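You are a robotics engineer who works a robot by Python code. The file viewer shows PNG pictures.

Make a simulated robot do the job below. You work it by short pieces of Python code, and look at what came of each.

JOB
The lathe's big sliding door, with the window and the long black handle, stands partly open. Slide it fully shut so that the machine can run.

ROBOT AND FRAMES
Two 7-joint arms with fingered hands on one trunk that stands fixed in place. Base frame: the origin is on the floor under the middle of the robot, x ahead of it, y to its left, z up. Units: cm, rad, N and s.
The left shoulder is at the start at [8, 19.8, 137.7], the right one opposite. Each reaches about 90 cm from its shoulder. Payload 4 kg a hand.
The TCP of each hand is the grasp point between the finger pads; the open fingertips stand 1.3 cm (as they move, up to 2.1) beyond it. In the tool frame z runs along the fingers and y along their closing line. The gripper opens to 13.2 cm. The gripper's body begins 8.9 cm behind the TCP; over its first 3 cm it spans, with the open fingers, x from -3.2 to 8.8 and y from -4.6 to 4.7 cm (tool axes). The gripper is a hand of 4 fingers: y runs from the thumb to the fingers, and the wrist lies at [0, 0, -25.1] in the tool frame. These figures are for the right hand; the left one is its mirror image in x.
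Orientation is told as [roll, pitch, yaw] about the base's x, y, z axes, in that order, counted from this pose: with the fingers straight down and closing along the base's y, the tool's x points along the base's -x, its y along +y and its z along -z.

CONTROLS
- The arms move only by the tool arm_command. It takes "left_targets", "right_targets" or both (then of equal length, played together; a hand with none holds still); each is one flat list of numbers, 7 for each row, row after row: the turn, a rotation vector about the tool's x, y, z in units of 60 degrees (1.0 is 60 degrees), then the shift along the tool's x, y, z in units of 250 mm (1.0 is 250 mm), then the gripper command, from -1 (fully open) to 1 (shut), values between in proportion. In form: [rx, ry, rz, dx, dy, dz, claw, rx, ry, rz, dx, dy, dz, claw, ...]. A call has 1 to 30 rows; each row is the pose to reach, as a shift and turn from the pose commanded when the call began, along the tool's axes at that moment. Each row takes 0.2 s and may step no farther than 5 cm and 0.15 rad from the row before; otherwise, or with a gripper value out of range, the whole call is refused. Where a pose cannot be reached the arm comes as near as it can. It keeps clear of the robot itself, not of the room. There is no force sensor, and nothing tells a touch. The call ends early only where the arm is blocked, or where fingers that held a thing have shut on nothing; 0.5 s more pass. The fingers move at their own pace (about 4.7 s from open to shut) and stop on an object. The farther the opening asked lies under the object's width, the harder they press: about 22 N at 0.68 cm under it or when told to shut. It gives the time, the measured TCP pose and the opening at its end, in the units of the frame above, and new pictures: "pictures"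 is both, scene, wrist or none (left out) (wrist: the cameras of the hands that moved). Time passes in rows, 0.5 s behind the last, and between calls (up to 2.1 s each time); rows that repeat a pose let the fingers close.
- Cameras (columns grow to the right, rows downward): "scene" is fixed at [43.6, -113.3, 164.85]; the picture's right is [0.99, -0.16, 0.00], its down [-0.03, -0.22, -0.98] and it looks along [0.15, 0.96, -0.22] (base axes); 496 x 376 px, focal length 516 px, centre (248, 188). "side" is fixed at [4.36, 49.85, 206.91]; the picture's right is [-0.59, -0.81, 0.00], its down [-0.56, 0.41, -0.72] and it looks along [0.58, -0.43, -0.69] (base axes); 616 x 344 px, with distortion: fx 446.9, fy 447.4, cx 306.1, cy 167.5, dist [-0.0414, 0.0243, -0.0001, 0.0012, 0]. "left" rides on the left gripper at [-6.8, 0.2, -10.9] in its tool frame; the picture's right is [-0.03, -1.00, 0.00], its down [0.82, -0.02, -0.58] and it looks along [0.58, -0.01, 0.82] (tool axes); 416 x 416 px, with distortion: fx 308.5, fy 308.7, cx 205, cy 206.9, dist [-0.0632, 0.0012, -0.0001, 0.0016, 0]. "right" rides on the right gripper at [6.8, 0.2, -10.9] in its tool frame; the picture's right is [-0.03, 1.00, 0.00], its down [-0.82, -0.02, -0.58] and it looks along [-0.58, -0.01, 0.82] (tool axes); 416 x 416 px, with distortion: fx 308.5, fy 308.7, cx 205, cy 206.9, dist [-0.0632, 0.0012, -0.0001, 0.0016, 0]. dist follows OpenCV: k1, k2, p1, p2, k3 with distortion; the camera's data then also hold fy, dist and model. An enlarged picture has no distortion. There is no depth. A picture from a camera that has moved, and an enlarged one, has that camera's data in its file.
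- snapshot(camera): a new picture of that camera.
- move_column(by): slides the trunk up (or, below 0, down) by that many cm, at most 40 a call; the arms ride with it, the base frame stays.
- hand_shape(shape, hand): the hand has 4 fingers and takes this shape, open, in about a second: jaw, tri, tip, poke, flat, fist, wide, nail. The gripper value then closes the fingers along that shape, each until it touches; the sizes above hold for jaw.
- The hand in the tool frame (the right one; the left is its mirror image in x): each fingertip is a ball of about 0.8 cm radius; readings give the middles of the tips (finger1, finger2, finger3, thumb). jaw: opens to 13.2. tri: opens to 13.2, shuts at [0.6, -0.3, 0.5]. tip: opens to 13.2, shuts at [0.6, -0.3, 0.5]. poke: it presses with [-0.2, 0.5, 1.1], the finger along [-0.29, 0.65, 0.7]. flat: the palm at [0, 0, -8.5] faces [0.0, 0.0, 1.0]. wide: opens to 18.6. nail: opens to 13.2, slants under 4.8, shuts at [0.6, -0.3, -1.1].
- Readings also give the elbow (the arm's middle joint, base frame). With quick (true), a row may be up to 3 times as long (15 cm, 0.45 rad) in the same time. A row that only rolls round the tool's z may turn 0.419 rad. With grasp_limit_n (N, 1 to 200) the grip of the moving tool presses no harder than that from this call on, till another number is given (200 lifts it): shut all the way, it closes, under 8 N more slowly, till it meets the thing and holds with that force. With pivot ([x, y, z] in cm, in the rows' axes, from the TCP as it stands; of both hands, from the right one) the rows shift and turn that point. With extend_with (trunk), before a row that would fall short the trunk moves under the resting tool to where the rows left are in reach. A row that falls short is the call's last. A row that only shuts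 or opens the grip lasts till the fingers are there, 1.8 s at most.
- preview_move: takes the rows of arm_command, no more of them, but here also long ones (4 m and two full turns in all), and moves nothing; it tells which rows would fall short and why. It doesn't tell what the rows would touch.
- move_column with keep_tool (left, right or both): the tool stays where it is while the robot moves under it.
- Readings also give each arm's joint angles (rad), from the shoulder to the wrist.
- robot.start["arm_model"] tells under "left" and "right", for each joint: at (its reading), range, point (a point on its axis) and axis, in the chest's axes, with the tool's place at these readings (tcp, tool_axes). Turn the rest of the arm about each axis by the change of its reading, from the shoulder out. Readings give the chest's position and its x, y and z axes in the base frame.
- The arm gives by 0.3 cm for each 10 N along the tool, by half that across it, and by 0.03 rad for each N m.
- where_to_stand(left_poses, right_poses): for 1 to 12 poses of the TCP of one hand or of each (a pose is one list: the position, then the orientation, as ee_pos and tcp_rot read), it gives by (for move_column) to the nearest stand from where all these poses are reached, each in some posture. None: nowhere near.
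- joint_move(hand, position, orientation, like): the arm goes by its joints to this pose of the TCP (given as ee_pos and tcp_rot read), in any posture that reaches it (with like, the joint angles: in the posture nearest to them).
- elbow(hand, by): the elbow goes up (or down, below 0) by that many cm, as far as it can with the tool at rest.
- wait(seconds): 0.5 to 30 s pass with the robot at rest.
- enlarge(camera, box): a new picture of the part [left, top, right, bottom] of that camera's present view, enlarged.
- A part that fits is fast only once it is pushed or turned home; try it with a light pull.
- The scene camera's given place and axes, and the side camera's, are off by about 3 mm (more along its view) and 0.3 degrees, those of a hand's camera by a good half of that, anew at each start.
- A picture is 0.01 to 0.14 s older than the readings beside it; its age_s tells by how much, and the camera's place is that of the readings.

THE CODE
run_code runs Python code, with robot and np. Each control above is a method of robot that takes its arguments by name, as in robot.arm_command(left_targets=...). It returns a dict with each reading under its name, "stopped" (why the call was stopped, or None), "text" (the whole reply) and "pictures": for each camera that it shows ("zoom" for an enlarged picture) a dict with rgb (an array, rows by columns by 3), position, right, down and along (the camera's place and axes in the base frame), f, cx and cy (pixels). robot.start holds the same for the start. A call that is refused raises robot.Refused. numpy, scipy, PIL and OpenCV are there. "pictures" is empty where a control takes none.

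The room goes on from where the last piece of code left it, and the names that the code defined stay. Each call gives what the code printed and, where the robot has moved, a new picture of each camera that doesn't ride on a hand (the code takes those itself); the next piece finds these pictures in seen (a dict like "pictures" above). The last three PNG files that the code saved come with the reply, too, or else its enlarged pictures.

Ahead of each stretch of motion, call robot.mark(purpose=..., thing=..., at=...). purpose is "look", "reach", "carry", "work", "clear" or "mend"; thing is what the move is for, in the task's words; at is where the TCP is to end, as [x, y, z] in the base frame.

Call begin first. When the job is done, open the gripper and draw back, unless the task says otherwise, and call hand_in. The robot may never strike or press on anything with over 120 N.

Request:
begin()

```text
The code runs in /workdir/runs/start0.
clock: 0.0
left_ee_pos: [56.54, 19.61, 115.33]
left_tcp_rot: [-0.001, 0.001, 0.001]
left_gripper_width: 13.19
left_shape: jaw
left_fingertips: [[-1.82, 7.44, 0.49], [1.83, 7.35, 0.49], [1.85, -7.37, 0.49], [-1.79, -7.35, 0.43]]
left_joint angles: [0.0, 0.265, 1.597, 0.194, 1.878, 2.826, -2.834]
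left_elbow: [27.2, 19.68, 129.62]
right_ee_pos: [68.22, -19.72, 110.3]
right_tcp_rot: [0.002, 0.0, 0.001]
right_gripper_width: 13.17
right_shape: jaw
right_fingertips: [[1.79, 7.37, 0.52], [-1.8, 7.44, 0.47], [-1.79, -7.35, 0.49], [1.82, -7.37, 0.54]]
right_joint angles: [0.0, 0.942, 0.295, 0.784, 1.984, 2.71, 0.414]
right_elbow: [38.64, -19.93, 125.97]
trunk travel left (down, up): [-78.6, 5.4]
chest position: [0.58, -0.02, 137.66]
chest axes: [[1.0, 0.0, -0.0035], [0.0, 1.0, 0.0], [0.0035, 0.0, 1.0]]
at 0 s; pictures: scene, side
```

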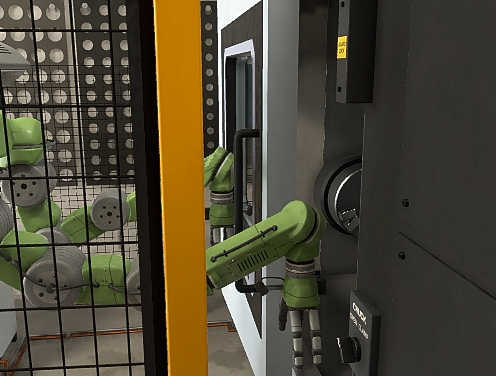

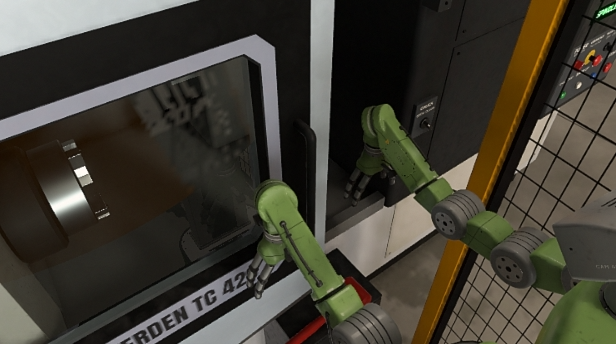

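```python
from PIL import Image
import cv2, json
print({k:v for k,v in robot.start.items() if k not in('pictures','text')})
def save(p,name,scale=1):
    im=Image.fromarray(np.asarray(p['rgb']).astype(np.uint8))
    if scale!=1: im=im.resize((int(im.width*scale),int(im.height*scale)),Image.LANCZOS)
    im.save(name)
P0={}
for c in ['scene','side','left','right']:
    r=robot.snapshot(camera=c)
    P0[c]=r['pictures'][c]
    print(c,{k:v for k,v in P0[c].items() if k!='rgb'})
save(P0['scene'],'scene.png',2.5);save(P0['side'],'side.png',2.5)
Image.fromarray(np.hstack([P0['left']['rgb'],P0['right']['rgb']])).resize((1664,832)).save('w.png')
```

```text
{'stopped': None, 'clock': 0.0, 'left_ee_pos': [56.54, 19.61, 115.33], 'left_tcp_rot': [-0.001, 0.001, 0.001], 'left_gripper_width': 13.19, 'left_shape': 'jaw', 'left_fingertips': [[-1.82, 7.44, 0.49], [1.83, 7.35, 0.49], [1.85, -7.37, 0.49], [-1.79, -7.35, 0.43]], 'left_joint angles': [0.0, 0.265, 1.597, 0.194, 1.878, 2.826, -2.834], 'left_elbow': [27.2, 19.68, 129.62], 'right_ee_pos': [68.22, -19.72, 110.3], 'right_tcp_rot': [0.002, 0.0, 0.001], 'right_gripper_width': 13.17, 'right_shape': 'jaw', 'right_fingertips': [[1.79, 7.37, 0.52], [-1.8, 7.44, 0.47], [-1.79, -7.35, 0.49], [1.82, -7.37, 0.54]], 'right_joint angles': [0.0, 0.942, 0.295, 0.784, 1.984, 2.71, 0.414], 'right_elbow': [38.64, -19.93, 125.97], 'trunk travel left (down, up)': [-78.6, 5.4], 'chest position': [0.58, -0.02, 137.66], 'chest axes': [[1.0, 0.0, -0.0035], [0.0, 1.0, 0.0], [0.0035, 0.0, 1.0]], 'arm_model': {'left': {'at': [-0.00017, 0.26442, 1.59733, 0.19321, 1.87867, 2.82621, -2.83372], 'range': [[-1.8675, 1.8675], [-1.15192, 2.16421], [-0.45379, 1.65806], [0.03491, 2.56563], [-2.86234, 2.86234], [-2.86234, 2.86234], [-3.00197, 3.00197]], 'point': [[7.48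, 19.75, 10.05], [7.52, 19.75, 0.04], [11.96, 19.75, -16.15], [26.99, 19.75, -7.83], [37.3, 19.75, -6.44], [55.63, 19.75, 3.28], [55.68, 19.75, -3.72]], 'axis': [[-0.0035, 0.0, 1.0], [-0.0001, -1.0, 0.0], [-0.0001, -1.0, 0.0], [-0.0001, -1.0, 0.0], [-0.8835, 0.0001, -0.4685], [-0.8285, 0.2625, 0.4947], [-0.0066, 0.0001, 1.0]], 'slides': [False, False, False, False, False, False, False], 'tcp': [55.8, 19.75, -21.85], 'tool_axes': [[-1.0, 0.0001, -0.0066], [0.0001, 1.0, -0.0001], [0.0066, -0.0001, -1.0]]}, 'right': {'at': [0.0, 0.9423, 0.29426, 0.78313, 1.98392, 2.7105, 0.41347], 'range': [[-1.8675, 1.8675], [-1.15192, 2.16421], [-0.45379, 1.65806], [0.03491, 2.56563], [-2.86234, 2.86234], [-2.86234, 2.86234], [-3.00197, 3.00197]], 'point': [[7.48, -19.75, 10.05], [7.52, -19.75, 0.04], [21.14, -19.75, -9.79], [38.19, -19.75, -11.83], [48.55, -19.75, -10.8], [67.21, -19.75, -1.74], [67.26, -19.75, -8.74]], 'axis': [[0.0035, 0.0, -1.0], [0.0, -1.0, 0.0], [0.0, -1.0, 0.0], [0.0, -1.0, 0.0], [0.8994, 0.0, 0.437], [0.7964, 0.3477, -0.4947], [0.0066, 0.0005, -1.0]], 'slides': [False, False, False, False, False, False, False], 'tcp': [67.38, -19.74, -26.87], 'tool_axes': [[-1.0, 0.0005, -0.0066], [0.0005, 1.0, 0.0005], [0.0066, 0.0005, -1.0]]}}}
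scene {'position': array([  43.6 , -113.3 ,  164.85]), 'right': array([ 0.9877, -0.1566,  0.    ]), 'down': array([-0.0346, -0.2185, -0.9752]), 'along': array([ 0.1527,  0.9632, -0.2213]), 'f': 516.5, 'cx': 248.0, 'cy': 188.0, 'age_s': 0.03}
side {'position': array([  4.36,  49.85, 206.91]), 'right': array([-0.5919, -0.806 ,  0.    ]), 'down': array([-0.5564,  0.4085, -0.7236]), 'along': array([ 0.5832, -0.4283, -0.6903]), 'f': 446.9, 'cx': 306.1, 'cy': 167.5, 'fy': 447.4, 'dist': array([-0.0414,  0.0243, -0.0001,  0.0012,  0.    ]), 'model': 'radial', 'age_s': 0.023}
left {'position': array([ 63.46,  19.91, 126.3 ]), 'right': array([ 2.470e-02, -9.997e-01, -3.000e-04]), 'down': array([-0.8157, -0.0203,  0.5781]), 'along': array([-0.578 , -0.014 , -0.8159]), 'f': 308.5, 'cx': 205.0, 'cy': 206.9, 'fy': 308.7, 'dist': array([-0.0632,  0.0012, -0.0001,  0.0016,  0.    ]), 'model': 'radial', 'age_s': 0.045}
right {'position': array([ 61.37, -19.56, 121.27]), 'right': array([ 2.610e-02,  9.997e-01, -8.000e-04]), 'down': array([ 0.8158, -0.0208,  0.5781]), 'along': array([ 0.5779, -0.0157, -0.8159]), 'f': 308.5, 'cx': 205.0, 'cy': 206.9, 'fy': 308.7, 'dist': array([-0.0632,  0.0012, -0.0001,  0.0016,  0.    ]), 'model': 'radial', 'age_s': 0.034}
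at 0 s; pictures: scene.png, side.png, w.png
```

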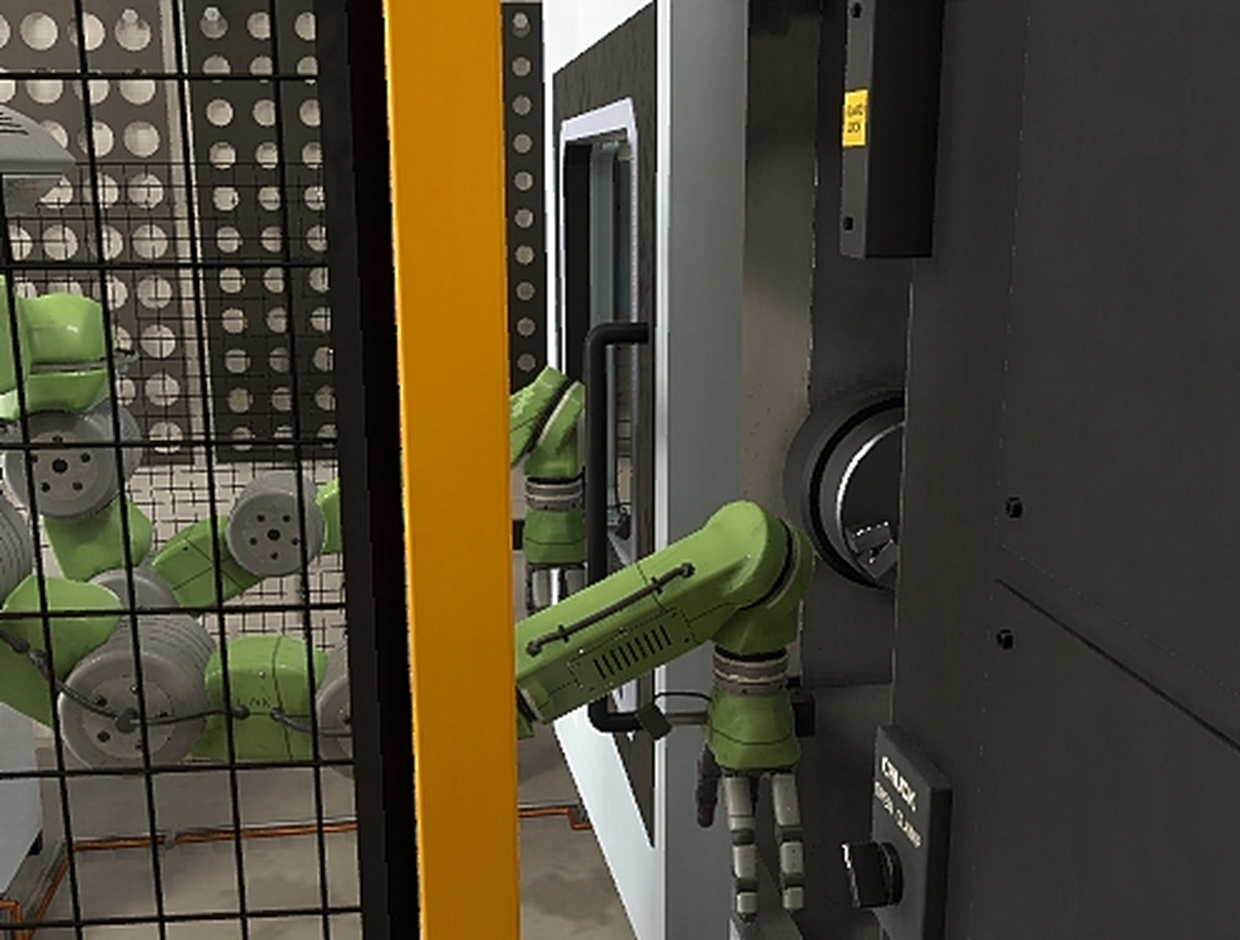

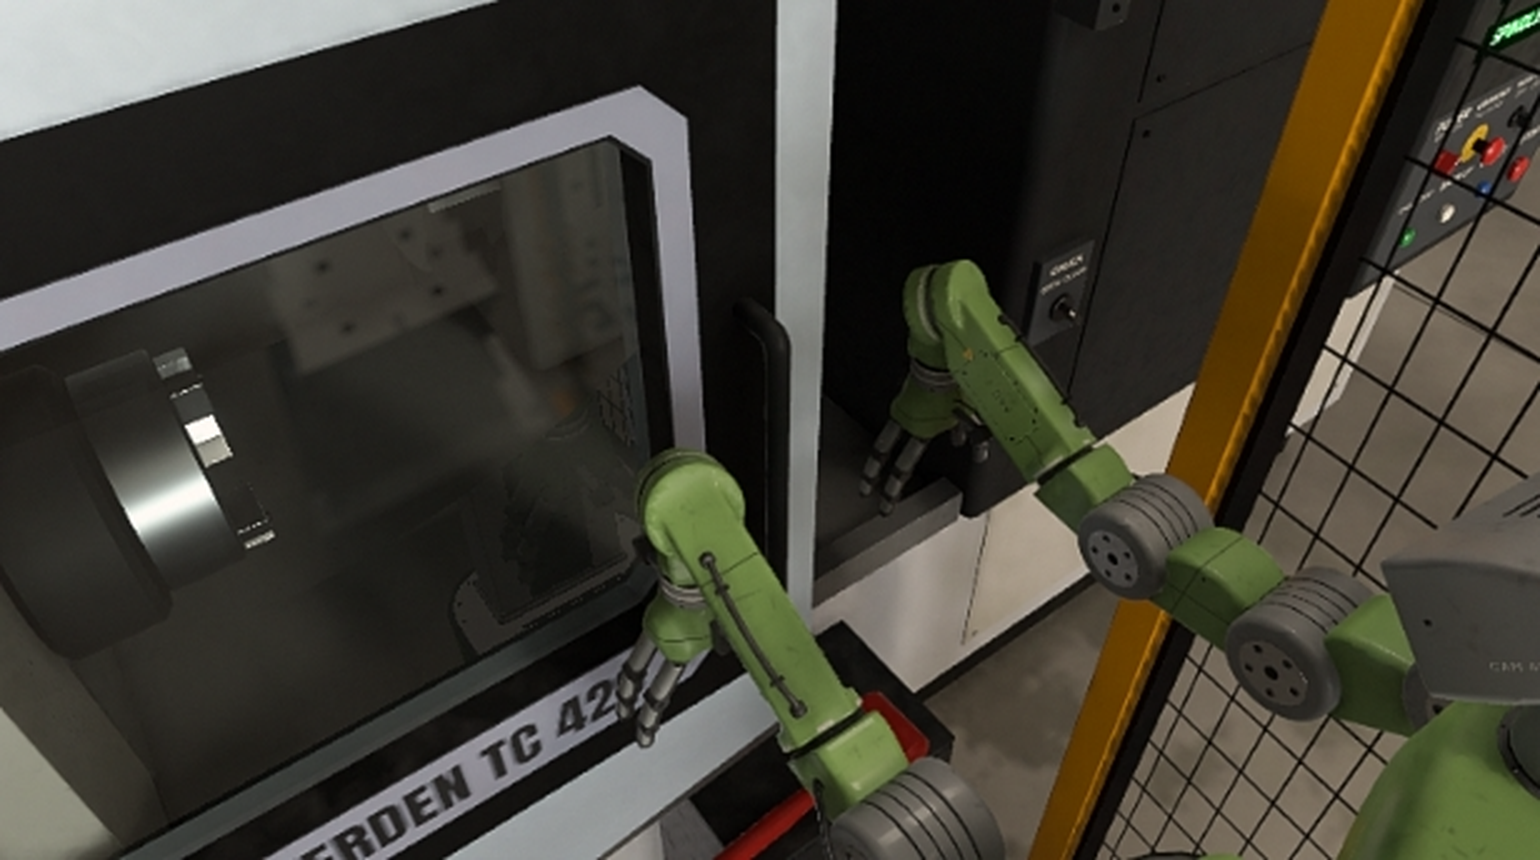

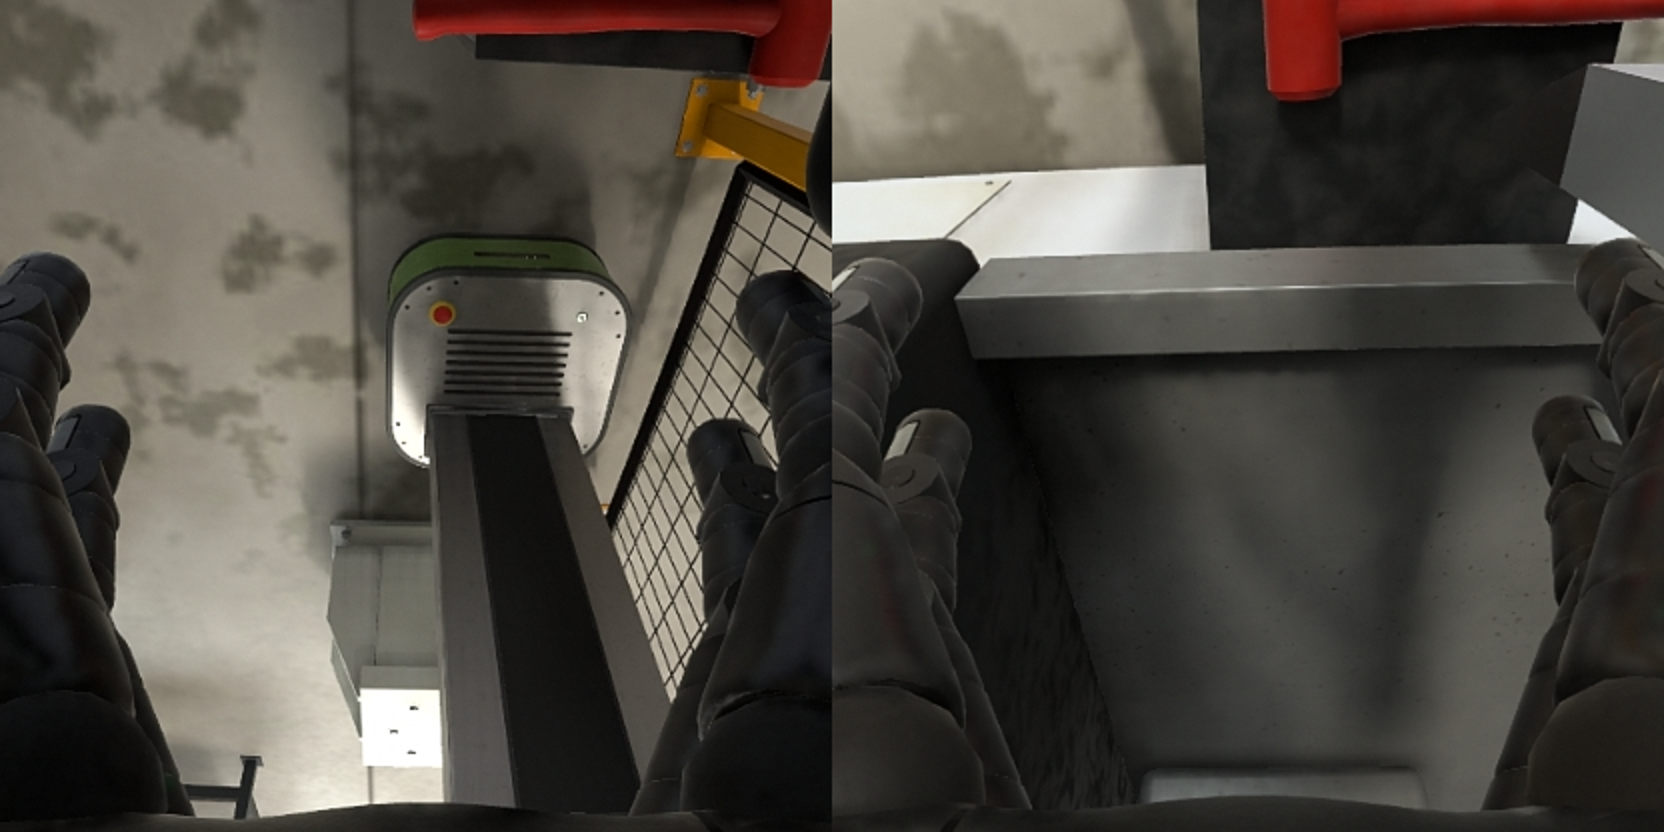

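```python
Z={}
def zoom(cam,box,name):
    r=robot.enlarge(camera=cam,box=box); p=r['pictures']['zoom']; Z[name]=p
    print(name,p['rgb'].shape,{k:v for k,v in p.items() if k!='rgb'})
    return p
def bright(p,name,g=0.55,scale=1):
    a=(255*(np.asarray(p['rgb'])/255.)**g).astype(np.uint8)
    im=Image.fromarray(a)
    if scale!=1: im=im.resize((int(im.width*scale),int(im.height*scale)),Image.LANCZOS)
    im.save(name)
bright(zoom('scene',[200,110,330,310],'a'),'a.png',0.7,2)
bright(zoom('side',[260,100,420,280],'b'),'b.png',0.55,2)
bright(P0['side'],'c.png',0.5,2.5)
```

```text
a (376, 496, 3) {'position': array([  43.6 , -113.3 ,  164.85]), 'right': array([ 0.9877, -0.1566,  0.    ]), 'down': array([-0.0346, -0.2185, -0.9752]), 'along': array([ 0.1527,  0.9632, -0.2213]), 'f': 971.1, 'cx': 216.0, 'cy': 146.6, 'age_s': 0.03}
b (346, 616, 3) {'position': array([  4.36,  49.85, 206.91]), 'right': array([-0.5919, -0.806 ,  0.    ]), 'down': array([-0.5564,  0.4085, -0.7236]), 'along': array([ 0.5832, -0.4283, -0.6903]), 'f': 858.1, 'cx': 242.6, 'cy': 129.8, 'age_s': 0.023}
at 0 s; pictures: a.png, b.png, c.png
```

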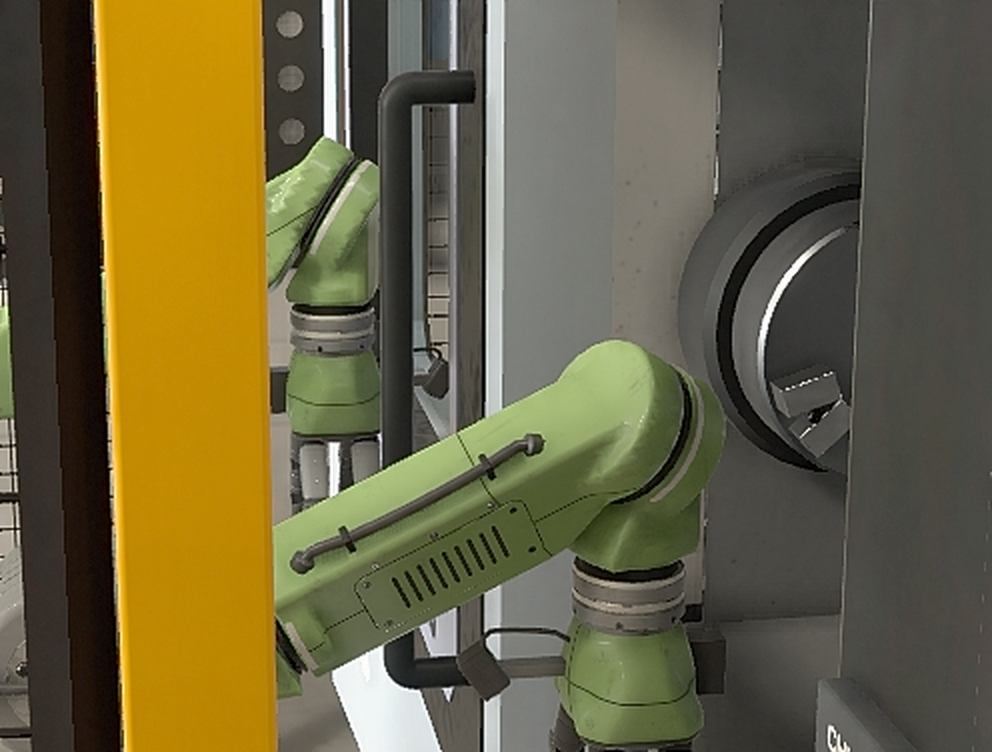

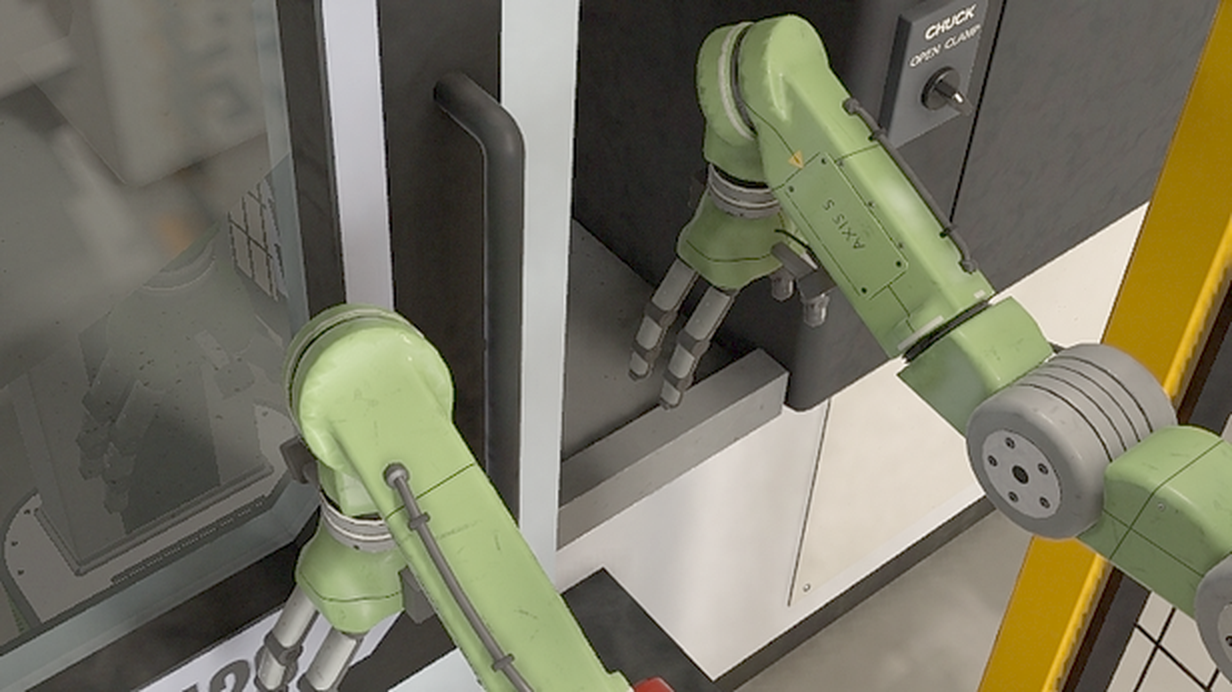

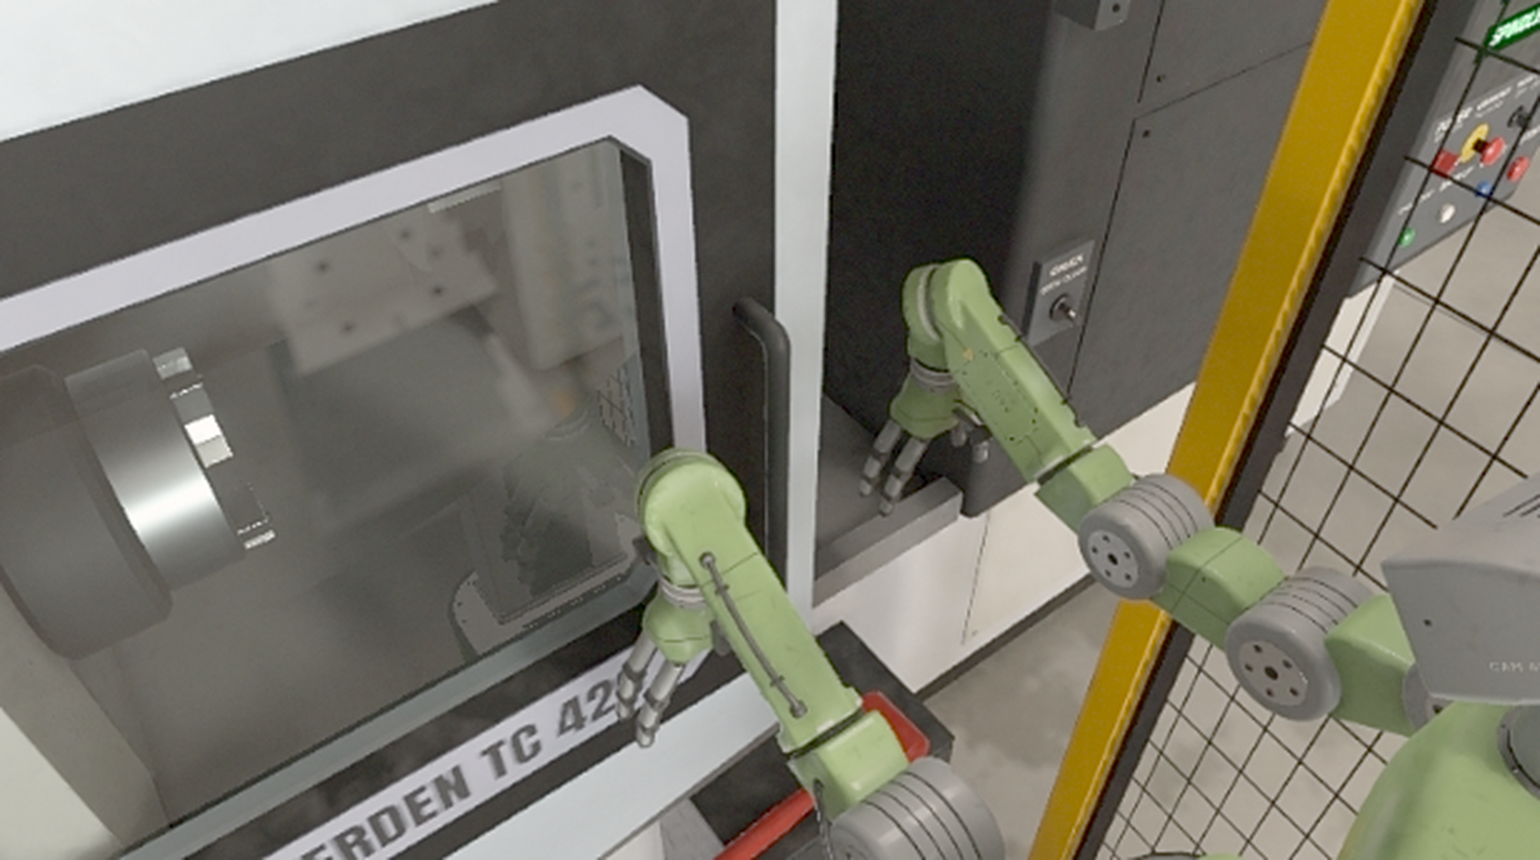

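```python
def ray(p,u,v):
    f=p['f'];fy=p.get('fy',f)
    if 'dist' in p and p['dist'] is not None:
        K=np.array([[f,0,p['cx']],[0,fy,p['cy']],[0,0,1.]])
        x,y=cv2.undistortPoints(np.array([[[u,v]]],float),K,np.array(p['dist'],float)).ravel()
    else: x,y=(u-p['cx'])/f,(v-p['cy'])/fy
    d=np.array(p['along'])+x*np.array(p['right'])+y*np.array(p['down'])
    return np.array(p['position'],float),d/np.linalg.norm(d)
def tri(*rs):
    A=np.zeros((3,3));b=np.zeros(3)
    for o,d in rs:
        M=np.eye(3)-np.outer(d,d);A+=M;b+=M@o
    X=np.linalg.solve(A,b)
    return X.round(2),[round(float(np.linalg.norm(np.cross(X-o,d))),2) for o,d in rs]
def hit(r,ax,val):
    o,d=r;return (o+d*(val-o[ax])/d[ax]).round(2)
def proj(p,X):
    q=np.array(X,float)-p['position'];z=q@p['along'];x=q@p['right']/z;y=q@p['down']/z
    if 'dist' in p:
        k1,k2,p1,p2,k3=p['dist'];r2=x*x+y*y;s=1+k1*r2+k2*r2*r2
        x,y=x*s+2*p1*x*y+p2*(r2+2*x*x),y*s+p1*(r2+2*y*y)+2*p2*x*y
    return np.array([p['cx']+p['f']*x,p['cy']+p.get('fy',p['f'])*y])
a,b=Z['a'],Z['b']
print('handle foot',tri(ray(a,473/2,87/2),ray(b,452/2,91/2)))
print('handle bend',tri(ray(a,396/2,108/2),ray(b,504/2,152/2)))
print('sill end front top',tri(ray(P0['right'],(957-832)/2,297/2),ray(b,787/2,373/2)))
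print('sill end back top',tri(ray(P0['right'],(975-832)/2,358/2),ray(b,759/2,348/2)))
print('sill end front bot',tri(ray(P0['right'],(989-832)/2,259/2),ray(b,781/2,413/2)))
print('chuck plate top-left', tri(ray(P0['scene'],880/2.5,727/2.5),ray(P0['side'],1042/2.5,263/2.5)))
print('chuck plate top-right', tri(ray(P0['scene'],932/2.5,787/2.5),ray(P0['side'],1094/2.5,241/2.5)))
print('knob tip', tri(ray(P0['scene'],848/2.5,870/2.5),ray(P0['side'],1073/2.5,317/2.5)))
print('lock', tri(ray(P0['scene'],848/2.5,223/2.5),ray(P0['side'],1116/2.5,7/2.5)))
print('bolt', tri(ray(P0['scene'],1013/2.5,508/2.5),ray(P0['side'],1162/2.5,78/2.5)))
print('bolt2', tri(ray(P0['scene'],1005/2.5,638/2.5),ray(P0['side'],1147/2.5,133/2.5)))
bright(zoom('side',[300,200,460,344],'c'),'a.png',0.6,2)
bright(zoom('scene',[280,0,420,120],'d'),'b.png',0.6,2)
bright(P0['right'],'c.png',0.6,2.5)
```

```text
handle foot (array([ 65.02,   7.81, 149.9 ]), [0.61, 0.61])
handle bend (array([ 60.16,   7.89, 148.76]), [0.48, 0.48])
sill end front top (array([ 75.05, -36.31,  89.5 ]), [0.39, 0.39])
sill end back top (array([ 77.72, -35.06,  91.62]), [0.4, 0.4])
sill end front bot (array([ 75.  , -36.4 ,  83.87]), [0.4, 0.4])
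chuck plate top-left (array([ 71.84, -39.72, 130.17]), [0.41, 0.41])
chuck plate top-right (array([ 71.63, -48.37, 130.11]), [0.64, 0.64])
knob tip (array([ 68.64, -43.52, 122.46]), [0.5, 0.5])
lock (array([ 68.78, -39.28, 162.04]), [0.2, 0.2])
bolt (array([ 72.27, -55.29, 148.66]), [0.3, 0.3])
bolt2 (array([ 72.35, -55.16, 141.8 ]), [0.34, 0.34])
c (346, 616, 3) {'position': array([  4.36,  49.85, 206.91]), 'right': array([-0.5919, -0.806 ,  0.    ]), 'down': array([-0.5564,  0.4085, -0.7236]), 'along': array([ 0.5832, -0.4283, -0.6903]), 'f': 1064.7, 'cx': 130.5, 'cy': -77.3, 'age_s': 0.023}
d (376, 496, 3) {'position': array([  43.6 , -113.3 ,  164.85]), 'right': array([ 0.9877, -0.1566,  0.    ]), 'down': array([-0.0346, -0.2185, -0.9752]), 'along': array([ 0.1527,  0.9632, -0.2213]), 'f': 1618.4, 'cx': -71.6, 'cy': 589.1, 'age_s': 0.03}
at 0 s; pictures: a.png, b.png, c.png
```

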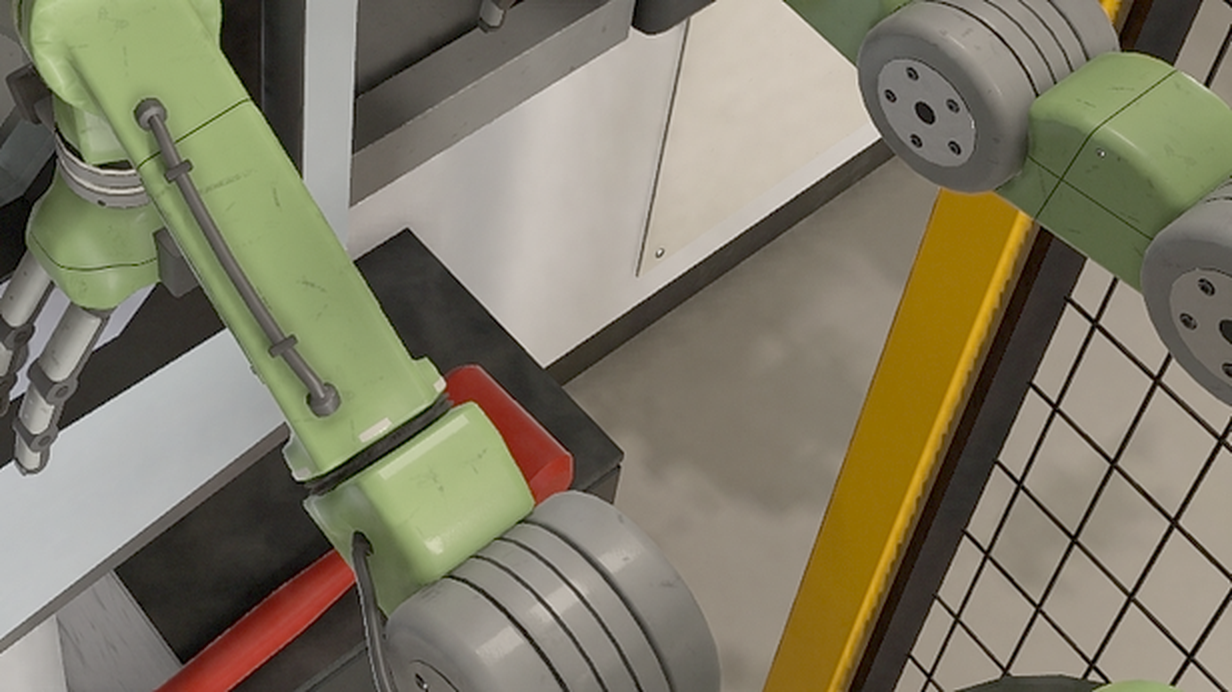

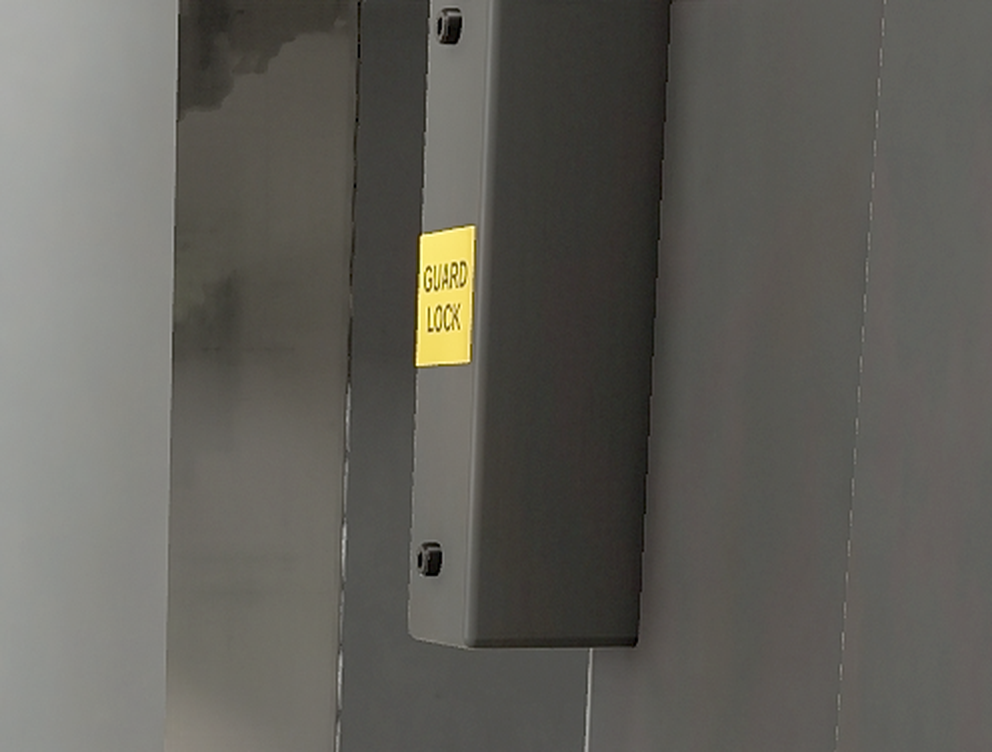

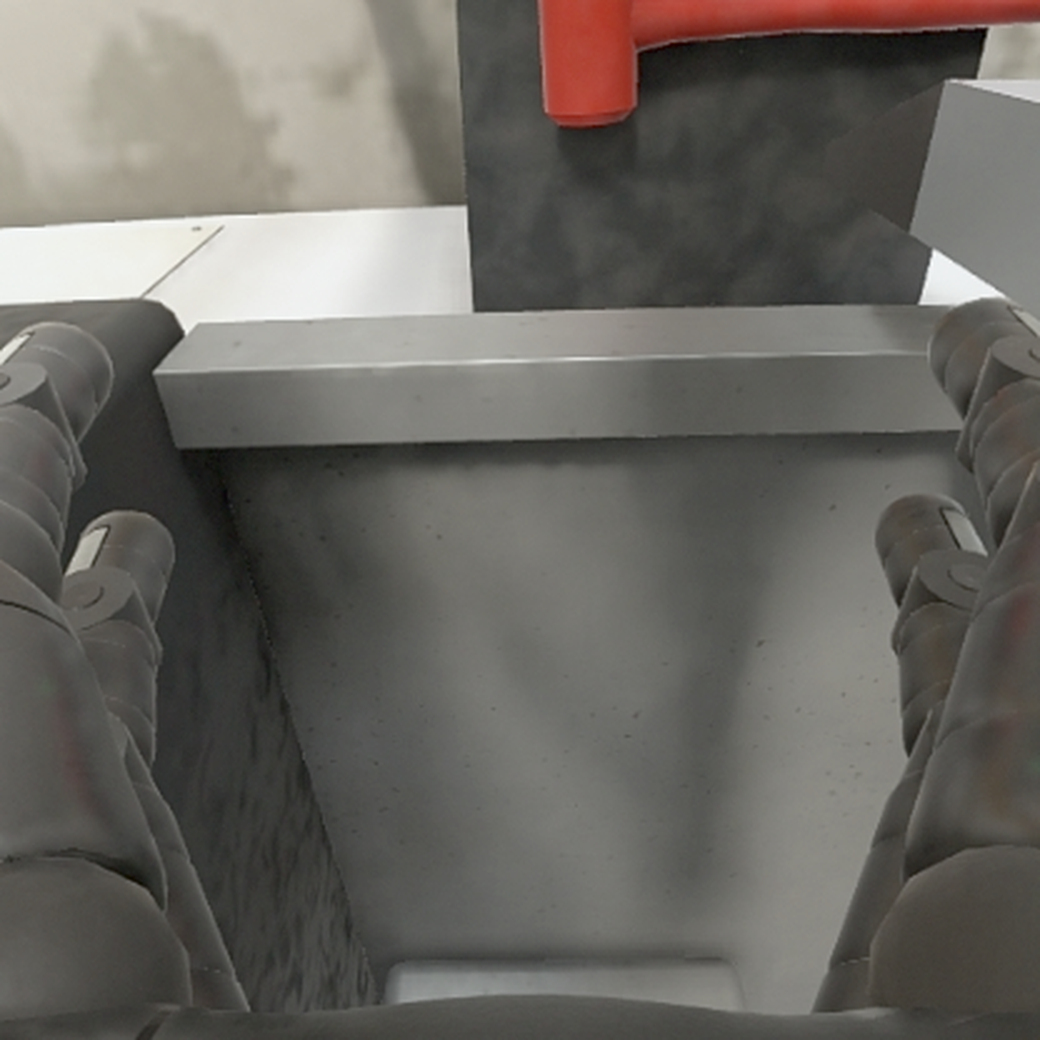

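```python
S=P0['side'];C=P0['scene'];Rr=P0['right'];L=P0['left']
def hd(p,u1,v1,u2,v2,z,s=2.5):
    A=hit(ray(p,u1/s,v1/s),2,z);B=hit(ray(p,u2/s,v2/s),2,z);d=B-A
    return A,B,round(np.degrees(np.arctan2(d[0],-d[1])),2)
print(hd(S,0,139,495,0,175));print(hd(S,0,300,640,86,165));print(hd(S,0,350,610,137,165));print(hd(S,172,822,640,570,110))
print('sill',hd(Rr,925,353,155,373,89.5),hd(Rr,955,431,178,448,89.5))
print('base',hd(Z['c'],560,386,890,157,0,2))
print('door edge side',[hit(ray(S,u/2.5,v/2.5),0,65) for u,v in[(836,0),(813,610),(777,0),(790,590)]])
print('door edge tri', tri(ray(a,503/2,87/2),ray(b,576/2,60/2)))
print('door bottom corner', [hit(ray(Rr,947/2.5,80/2.5),0,x) for x in (64,65,66)])
print('handle bar scene',[hit(ray(a,u/2,v/2),1,7.9) for u,v in[(378,130),(411,130),(382,450),(413,450),(385,660),(414,660),(440,672),(440,87),(474,87)]])
print('handle bar side',[hit(ray(b,u/2,v/2),0,60) for u,v in[(484,170),(525,170),(485,440),(521,440)]])
print('post', [hit(ray(C,u/2.5,v/2.5),1,y) for y in(-50,-60) for u,v in[(503,100),(388,100),(320,100)]])
print('post side', [hit(ray(S,u/2.5,v/2.5),1,y) for y in(-45,-50,-60) for u,v in[(1326,0),(1165,470),(1030,860)]])
print('hammer', tri(ray(Rr,590/2.5,115/2.5),ray(Z['c'],460/2,375/2)))
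print('shelf corner', tri(ray(Z['c'],622/2,458/2),ray(Rr,458/2.5,0/2.5)))
for n,X in [('L',[56.54,19.61,115.33]),('R',[68.22,-19.72,110.3])]:
    for dx in(-1.8,1.8):
        for dy in(-7.4,7.4):
            Y=np.array(X)+[dx,dy,-.5];print(n,dx,dy,(proj(S,Y)*2.5).round(),(proj(C,Y)*2.5).round(),(proj(b,Y)*2).round())
```

```text
(array([ 76.07,  51.74, 175.  ]), array([ 76.06,  20.35, 175.  ]), np.float64(-0.02))
(array([ 76.62,  55.96, 165.  ]), array([ 76.5 ,   9.23, 165.  ]), np.float64(-0.15))
(array([ 71.29,  56.85, 165.  ]), array([ 70.97,  15.23, 165.  ]), np.float64(-0.44))
(array([ 75.27,  65.67, 110.  ]), array([ 74.96,  15.13, 110.  ]), np.float64(-0.35))
sill (array([75.37, -1.56, 89.5 ]), array([ 75.46, -36.17,  89.5 ]), np.float64(0.15)) (array([79.38,  1.02, 89.5 ]), array([ 79.38, -36.17,  89.5 ]), np.float64(0.0))
base (array([ 89.31, -53.79,   0.  ]), array([  89.32, -107.79,    0.  ]), np.float64(0.01))
door edge side [array([ 65.  ,  -1.01, 173.34]), array([ 65.  ,  -1.64, 100.19]), array([ 65.  ,   4.32, 174.68]), array([ 65.  ,   1.88, 106.7 ])]
door edge tri (array([6.467e+01, 3.000e-02, 1.500e+02]), [1.7, 1.7])
door bottom corner [array([64.  , -5.77, 93.88]), array([65.  , -0.53, 83.46]), array([66.  ,  4.71, 73.05])]
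handle bar scene [array([ 59.35,   7.9 , 147.72]), array([ 61.46,   7.9 , 147.67]), array([ 59.49,   7.9 , 126.56]), array([ 61.55,   7.9 , 126.45]), array([ 59.61,   7.9 , 111.76]), array([ 61.58,   7.9 , 111.63]), array([ 63.36,   7.9 , 110.64]), array([ 63.33,   7.9 , 150.37]), array([ 65.51,   7.9 , 150.33])]
handle bar side [array([ 60.  ,   9.07, 147.65]), array([ 60.  ,   6.31, 146.25]), array([ 60.  ,   9.  , 125.66]), array([ 60.  ,   6.18, 123.69])]
post [array([ 48.05, -50.  , 168.39]), array([ 42.71, -50.  , 168.34]), array([ 39.62, -50.  , 168.31]), array([ 47.35, -60.  , 167.83]), array([ 42.85, -60.  , 167.79]), array([ 40.24, -60.  , 167.77])]
post side [array([ 51.57, -45.  , 167.1 ]), array([ 51.18, -45.  , 108.72]), array([ 50.1 , -45.  ,   4.46]), array([ 54.06, -50.  , 165.  ]), array([ 53.65, -50.  , 103.54]), array([ 52.51, -50.  ,  -6.21]), array([ 59.04, -60.  , 160.8 ]), array([ 58.58, -60.  ,  93.19]), array([ 57.34, -60.  , -27.56])]
hammer (array([ 68.11, -15.08,  65.78]), [0.63, 0.63])
shelf corner (array([ 60.57, -24.86,  54.47]), [1.88, 1.88])
L -1.8 -7.4 [771. 656.] [536. 673.] [493. 625.]
L -1.8 7.4 [642. 736.] [524. 625.] [295. 749.]
L 1.8 -7.4 [749. 632.] [571. 671.] [460. 587.]
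L 1.8 7.4 [622. 709.] [556. 623.] [263. 706.]
R -1.8 -7.4 [973. 454.] [738. 916.] [804. 314.]
R -1.8 7.4 [880. 508.] [697. 823.] [662. 396.]
R 1.8 -7.4 [952. 437.] [784. 912.] [773. 288.]
R 1.8 7.4 [860. 489.] [737. 819.] [631. 368.]
at 0 s; pictures: none, as the robot has not moved
```

```python
from scipy.spatial.transform import Rotation as Rot
R0=np.diag([-1.,1,-1])
def Rm(rpy): return Rot.from_euler('xyz',rpy).as_matrix()@R0
cmd={'left':(np.array([56.54,19.61,115.33]),Rm([0,0,0])),'right':(np.array([68.22,-19.72,110.3]),Rm([0,0,0]))}
def rows(hand,path):
    p0,Rc=cmd[hand];out=[]
    for p,R,g in path:
        out+=list(Rot.from_matrix(Rc.T@R).as_rotvec()/(np.pi/3))+list(Rc.T@(np.array(p)-p0)/25)+[g]
    return [float(x) for x in out]
def steps(hand,path):
    P=[cmd[hand][0]]+[np.array(q[0]) for q in path];Rs=[cmd[hand][1]]+[q[1] for q in path]
    return max(np.linalg.norm(P[i+1]-P[i]) for i in range(len(path))),max(Rot.from_matrix(Rs[i].T@Rs[i+1]).magnitude() for i in range(len(path)))
def bez(P,t):
    P=[np.array(p,float) for p in P]
    while len(P)>1: P=[(1-t)*P[i]+t*P[i+1] for i in range(len(P)-1)]
    return P[0]
def ease(t): t=np.clip(t,0,1);return 0.5-0.5*np.cos(np.pi*t)
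def G(w): return 1-2*w/13.2
N=22
pr=[];pl=[]
for i in range(1,N+1):
    s=ease(i/N)
    p=bez([cmd['right'][0],[52,-20,114],[48,-6,130],[54,8.3,130]],s)
    pr.append((p,Rm([0,-np.pi/2*s,0]),G(13.2-6.2*min(1,i/14))))
    u=ease(i/14);ang=np.radians(22)*u;rad=48.5-2.5*u
    pl.append((np.array([8.04+rad*np.cos(ang),19.61+rad*np.sin(ang),115.33-3*u]),Rm([0,0,ang]),-1))
print(steps('right',pr),steps('left',pl))
r=robot.preview_move(left_targets=rows('left',pl),right_targets=rows('right',pr));print(r['text'])
for p,R,g in pr: print(p.round(1),(p-25.1*R[:,2]).round(1))
Rg=Rm([0,-np.pi/2,0])
ext=[([61,8.3,130],Rg,0),([61,-10,130],Rg,0),([61,-29,130],Rg,0),([52,-28,130],Rg,0)]
r=robot.preview_move(left_targets=rows('left',pl+[pl[-1]]*4),right_targets=rows('right',pr+ext));print(r['text'])
```

```text
(np.float64(3.105913423012154), 0.11177381260404319) (np.float64(2.0704458039597378), 0.042720952473655927)
every row is in reach
left fingertips at the last pose, as now bent (base frame): [[49.5, 44.5, 112.0], [46.2, 43.2, 112.0], [51.7, 29.4, 112.0], [55.0, 30.8, 112.0]]
right fingertips at the last pose, as now bent (base frame): [[54.2, 15.7, 128.4], [54.2, 15.7, 132.0], [54.2, 0.9, 131.9], [54.2, 0.9, 128.3]]
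[ 68.  -19.7 110.4] [ 67.8 -19.7 135.5]
[ 67.2 -19.7 110.5] [ 66.5 -19.7 135.6]
[ 66.1 -19.7 110.9] [ 64.3 -19.7 135.9]
[ 64.6 -19.5 111.4] [ 61.5 -19.5 136.3]
[ 62.8 -19.2 112.2] [ 58.  -19.2 136.8]
[ 60.9 -18.7 113.2] [ 54.2 -18.7 137.4]
[ 59.  -17.8 114.5] [ 50.1 -17.8 137.9]
[ 57.1 -16.7 116. ] [ 46.  -16.7 138.5]
[ 55.4 -15.1 117.7] [ 41.9 -15.1 138.9]
[ 53.9 -13.3 119.6] [ 38.3 -13.3 139.2]
[ 52.8 -11.2 121.5] [ 35.  -11.2 139.3]
[ 52.   -8.8 123.4] [ 32.4  -8.8 139.1]
[ 51.5  -6.3 125.1] [ 30.3  -6.3 138.5]
[ 51.4  -3.8 126.6] [ 28.9  -3.8 137.7]
[ 51.5  -1.3 127.8] [ 28.   -1.3 136.7]
[ 51.8   1.  128.7] [ 27.6   1.  135.4]
[ 52.3   3.1 129.3] [ 27.6   3.1 134.1]
[ 52.8   4.9 129.7] [ 27.9   4.9 132.8]
[ 53.2   6.4 129.9] [ 28.2   6.4 131.7]
[ 53.6   7.4 130. ] [ 28.6   7.4 130.8]
[ 53.9   8.1 130. ] [ 28.8   8.1 130.2]
[ 54.    8.3 130. ] [ 28.9   8.3 130. ]
right hand would fall short: row 25, 26 (row 25: joint 4, 5 at its end (1 is at the shoulder); short by 7.3 cm and 0.017 rad; another posture of the arm reaches the last pose; with extend_with the robot looks for a place from which the rows are in reach)
left fingertips at the last pose, as now bent (base frame): [[49.5, 44.5, 112.0], [46.2, 43.2, 112.0], [51.7, 29.4, 112.0], [55.0, 30.8, 112.0]]
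right fingertips at the last pose, as now bent (base frame): [[52.2, -20.6, 128.3], [52.2, -20.6, 131.9], [52.2, -35.4, 131.9], [52.2, -35.4, 128.3]]
at 0 s; pictures: scene, side
```

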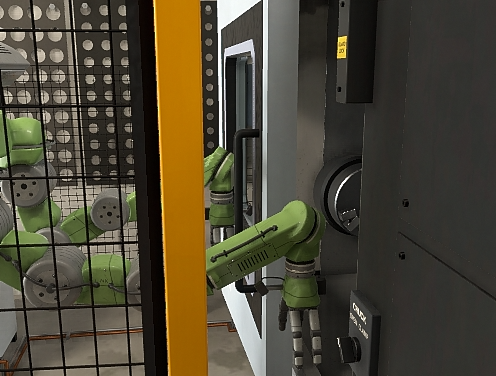

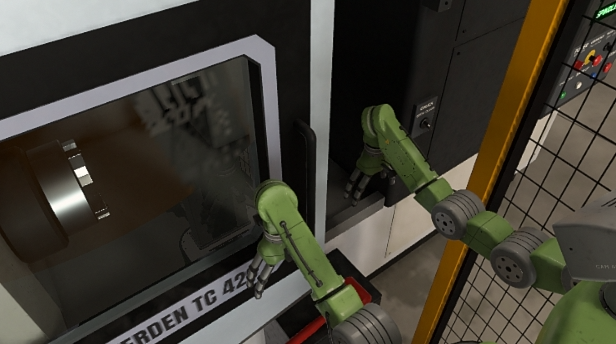

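```python
from scipy.optimize import least_squares
AM=robot.start['arm_model'];CP=np.array(robot.start['chest position']);CA=np.array(robot.start['chest axes']).T
def fk(hand,q,dz=0):
    m=AM[hand];R=np.eye(3);t=np.zeros(3);pts=[]
    for i in range(7):
        ax=np.array(m['axis'][i]);ax/=np.linalg.norm(ax);pt=np.array(m['point'][i])
        pts.append(R@pt+t)
        Ri=Rot.from_rotvec(ax*(q[i]-m['at'][i])).as_matrix()
        t=R@(pt-Ri@pt)+t;R=R@Ri
    o=CP+[0,0,dz]
    return CA@(R@np.array(m['tcp'])+t)+o, CA@R@np.array(m['tool_axes']).T, [CA@p+o for p in pts]
for h in AM: print(fk(h,AM[h]['at'])[0],robot.start[h+'_ee_pos'])
def ik(hand,p,R,q0,dz=0,w=0.05):
    lo,hi=np.array(AM[hand]['range']).T
    def f(q):
        pp,RR,_=fk(hand,q,dz)
        return np.r_[pp-p,30*Rot.from_matrix(RR@R.T).as_rotvec(),w*(q-q0)]
    s=least_squares(f,np.clip(q0,lo+.021,hi-.021),bounds=(lo+.02,hi-.02))
    return s.x,np.linalg.norm(s.fun[:6])
def sim(hand,path,q=None,dz=0,show=True):
    q=np.array(AM[hand]['at'] if q is None else q);E=0
    for p,R,g in path:
        q,e=ik(hand,np.array(p),R,q,dz);E=max(E,e)
        if show: print(np.round(p,1),q.round(2),round(e,2),'elbow',fk(hand,q,dz)[2][3].round(1))
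    return q,E
sl=[([61,y,130],Rg,0) for y in np.arange(8.3,-30,-3)]
sim('right',pr+sl)
```

```text
[ 56.303525  19.73     115.6147  ] [56.54, 19.61, 115.33]
[ 67.865955 -19.76     110.55417 ] [68.22, -19.72, 110.3]
[ 68.  -19.7 110.4] [-0.    0.94  0.28  0.79  2.    2.7   0.43] 0.0 elbow [ 38.7 -19.7 125.5]
[ 67.2 -19.7 110.5] [-0.    0.86  0.37  0.83  1.95  2.75  0.38] 0.0 elbow [ 37.8 -19.7 124.5]
[ 66.1 -19.7 110.9] [-0.    0.73  0.51  0.88  1.9   2.81  0.33] 0.0 elbow [ 36.4 -19.7 123.2]
[ 64.6 -19.5 111.4] [-0.    0.58  0.67  0.93  1.86  2.84  0.3 ] 0.0 elbow [ 34.4 -19.6 121.8]
[ 62.8 -19.2 112.2] [-0.01  0.42  0.84  0.99  1.86  2.84  0.3 ] 0.0 elbow [ 32.  -19.5 120.5]
[ 60.9 -18.7 113.2] [-0.02  0.27  0.95  1.11  1.86  2.84  0.31] 0.0 elbow [ 29.5 -19.3 119.1]
[ 59.  -17.8 114.5] [-0.05  0.14  1.02  1.26  1.84  2.84  0.33] 0.0 elbow [ 27.2 -18.9 117.5]
[ 57.1 -16.7 116. ] [-0.08  0.03  1.04  1.44  1.84  2.83  0.36] 0.0 elbow [ 25.1 -18.4 116. ]
[ 55.4 -15.1 117.7] [-0.14 -0.04  1.02  1.62  1.83  2.79  0.42] 0.0 elbow [ 23.3 -17.7 114.6]
[ 53.9 -13.3 119.6] [-0.21 -0.07  0.98  1.78  1.82  2.73  0.5 ] 0.0 elbow [ 22.  -16.8 113.4]
[ 52.8 -11.2 121.5] [-0.31 -0.08  0.91  1.93  1.81  2.64  0.6 ] 0.0 elbow [ 21.  -15.6 112.3]
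[ 52.   -8.8 123.4] [-0.42 -0.06  0.84  2.04  1.79  2.51  0.72] 0.0 elbow [ 20.1 -14.3 111.4]
[ 51.5  -6.3 125.1] [-0.54 -0.04  0.76  2.11  1.78  2.37  0.85] 0.0 elbow [ 19.3 -13.  110.6]
[ 51.4  -3.8 126.6] [-0.66 -0.01  0.68  2.15  1.77  2.21  0.99] 0.0 elbow [ 18.5 -11.8 109.9]
[ 51.5  -1.3 127.8] [-0.75  0.02  0.6   2.16  1.76  2.04  1.13] 0.0 elbow [ 17.7 -10.9 109.4]
[ 51.8   1.  128.7] [-0.82  0.05  0.54  2.15  1.76  1.89  1.26] 0.0 elbow [ 17.  -10.3 108.9]
[ 52.3   3.1 129.3] [-0.87  0.07  0.48  2.12  1.75  1.75  1.38] 0.0 elbow [ 16.6  -9.8 108.5]
[ 52.8   4.9 129.7] [-0.9   0.1   0.43  2.09  1.74  1.63  1.49] 0.0 elbow [ 16.3  -9.5 108.2]
[ 53.2   6.4 129.9] [-0.92  0.12  0.39  2.06  1.72  1.54  1.59] 0.0 elbow [ 16.2  -9.2 108.1]
[ 53.6   7.4 130. ] [-0.93  0.13  0.36  2.03  1.71  1.48  1.65] 0.0 elbow [ 16.2  -9.  108. ]
[ 53.9   8.1 130. ] [-0.93  0.15  0.34  2.01  1.7   1.44  1.7 ] 0.0 elbow [ 16.2  -8.9 107.9]
[ 54.    8.3 130. ] [-0.93  0.15  0.34  2.    1.7   1.42  1.71] 0.0 elbow [ 16.2  -8.9 107.9]
[ 61.    8.3 130. ] [-0.79  0.28  0.3   1.85  1.85  1.28  1.77] 0.0 elbow [ 19.9  -7.9 109.4]
[ 61.    5.3 130. ] [-0.73  0.22  0.31  1.92  1.93  1.27  1.72] 0.0 elbow [ 19.5  -9.5 108.7]
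[ 61.    2.3 130. ] [-0.67  0.17  0.33  1.99  2.    1.26  1.67] 0.0 elbow [ 19.  -11.1 108.1]
[ 61.   -0.7 130. ] [-0.6   0.12  0.35  2.04  2.09  1.25  1.62] 0.0 elbow [ 18.6 -12.6 107.6]
[ 61.   -3.7 130. ] [-0.52  0.07  0.36  2.1   2.19  1.23  1.57] 0.0 elbow [ 18.1 -14.  107.2]
[ 61.   -6.7 130. ] [-0.44  0.04  0.37  2.14  2.29  1.22  1.52] 0.0 elbow [ 17.6 -15.3 106.8]
[ 61.   -9.7 130. ] [-0.35  0.01  0.37  2.18  2.4   1.2   1.46] 0.0 elbow [ 17.1 -16.5 106.6]
[ 61.  -12.7 130. ] [-0.25 -0.02  0.38  2.21  2.52  1.19  1.4 ] 0.0 elbow [ 16.8 -17.6 106.4]
[ 61.  -15.7 130. ] [-0.15 -0.03  0.38  2.23  2.65  1.18  1.34] 0.0 elbow [ 16.5 -18.5 106.3]
[ 61.  -18.7 130. ] [-0.04 -0.04  0.37  2.24  2.77  1.18  1.27] 0.0 elbow [ 16.4 -19.5 106.2]
[ 61.  -21.7 130. ] [ 0.05  0.29 -0.2   2.55  2.84  1.26  1.2 ] 0.37 elbow [ 18.  -20.3 105.2]
[ 61.  -24.7 130. ] [ 0.11  0.31 -0.19  2.55  2.84  1.31  1.17] 1.73 elbow [ 18.7 -20.9 105.4]
[ 61.  -27.7 130. ] [ 0.16  0.34 -0.2   2.55  2.84  1.37  1.14] 3.08 elbow [ 19.6 -21.6 105.8]
at 0 s; pictures: none, as the robot has not moved
```

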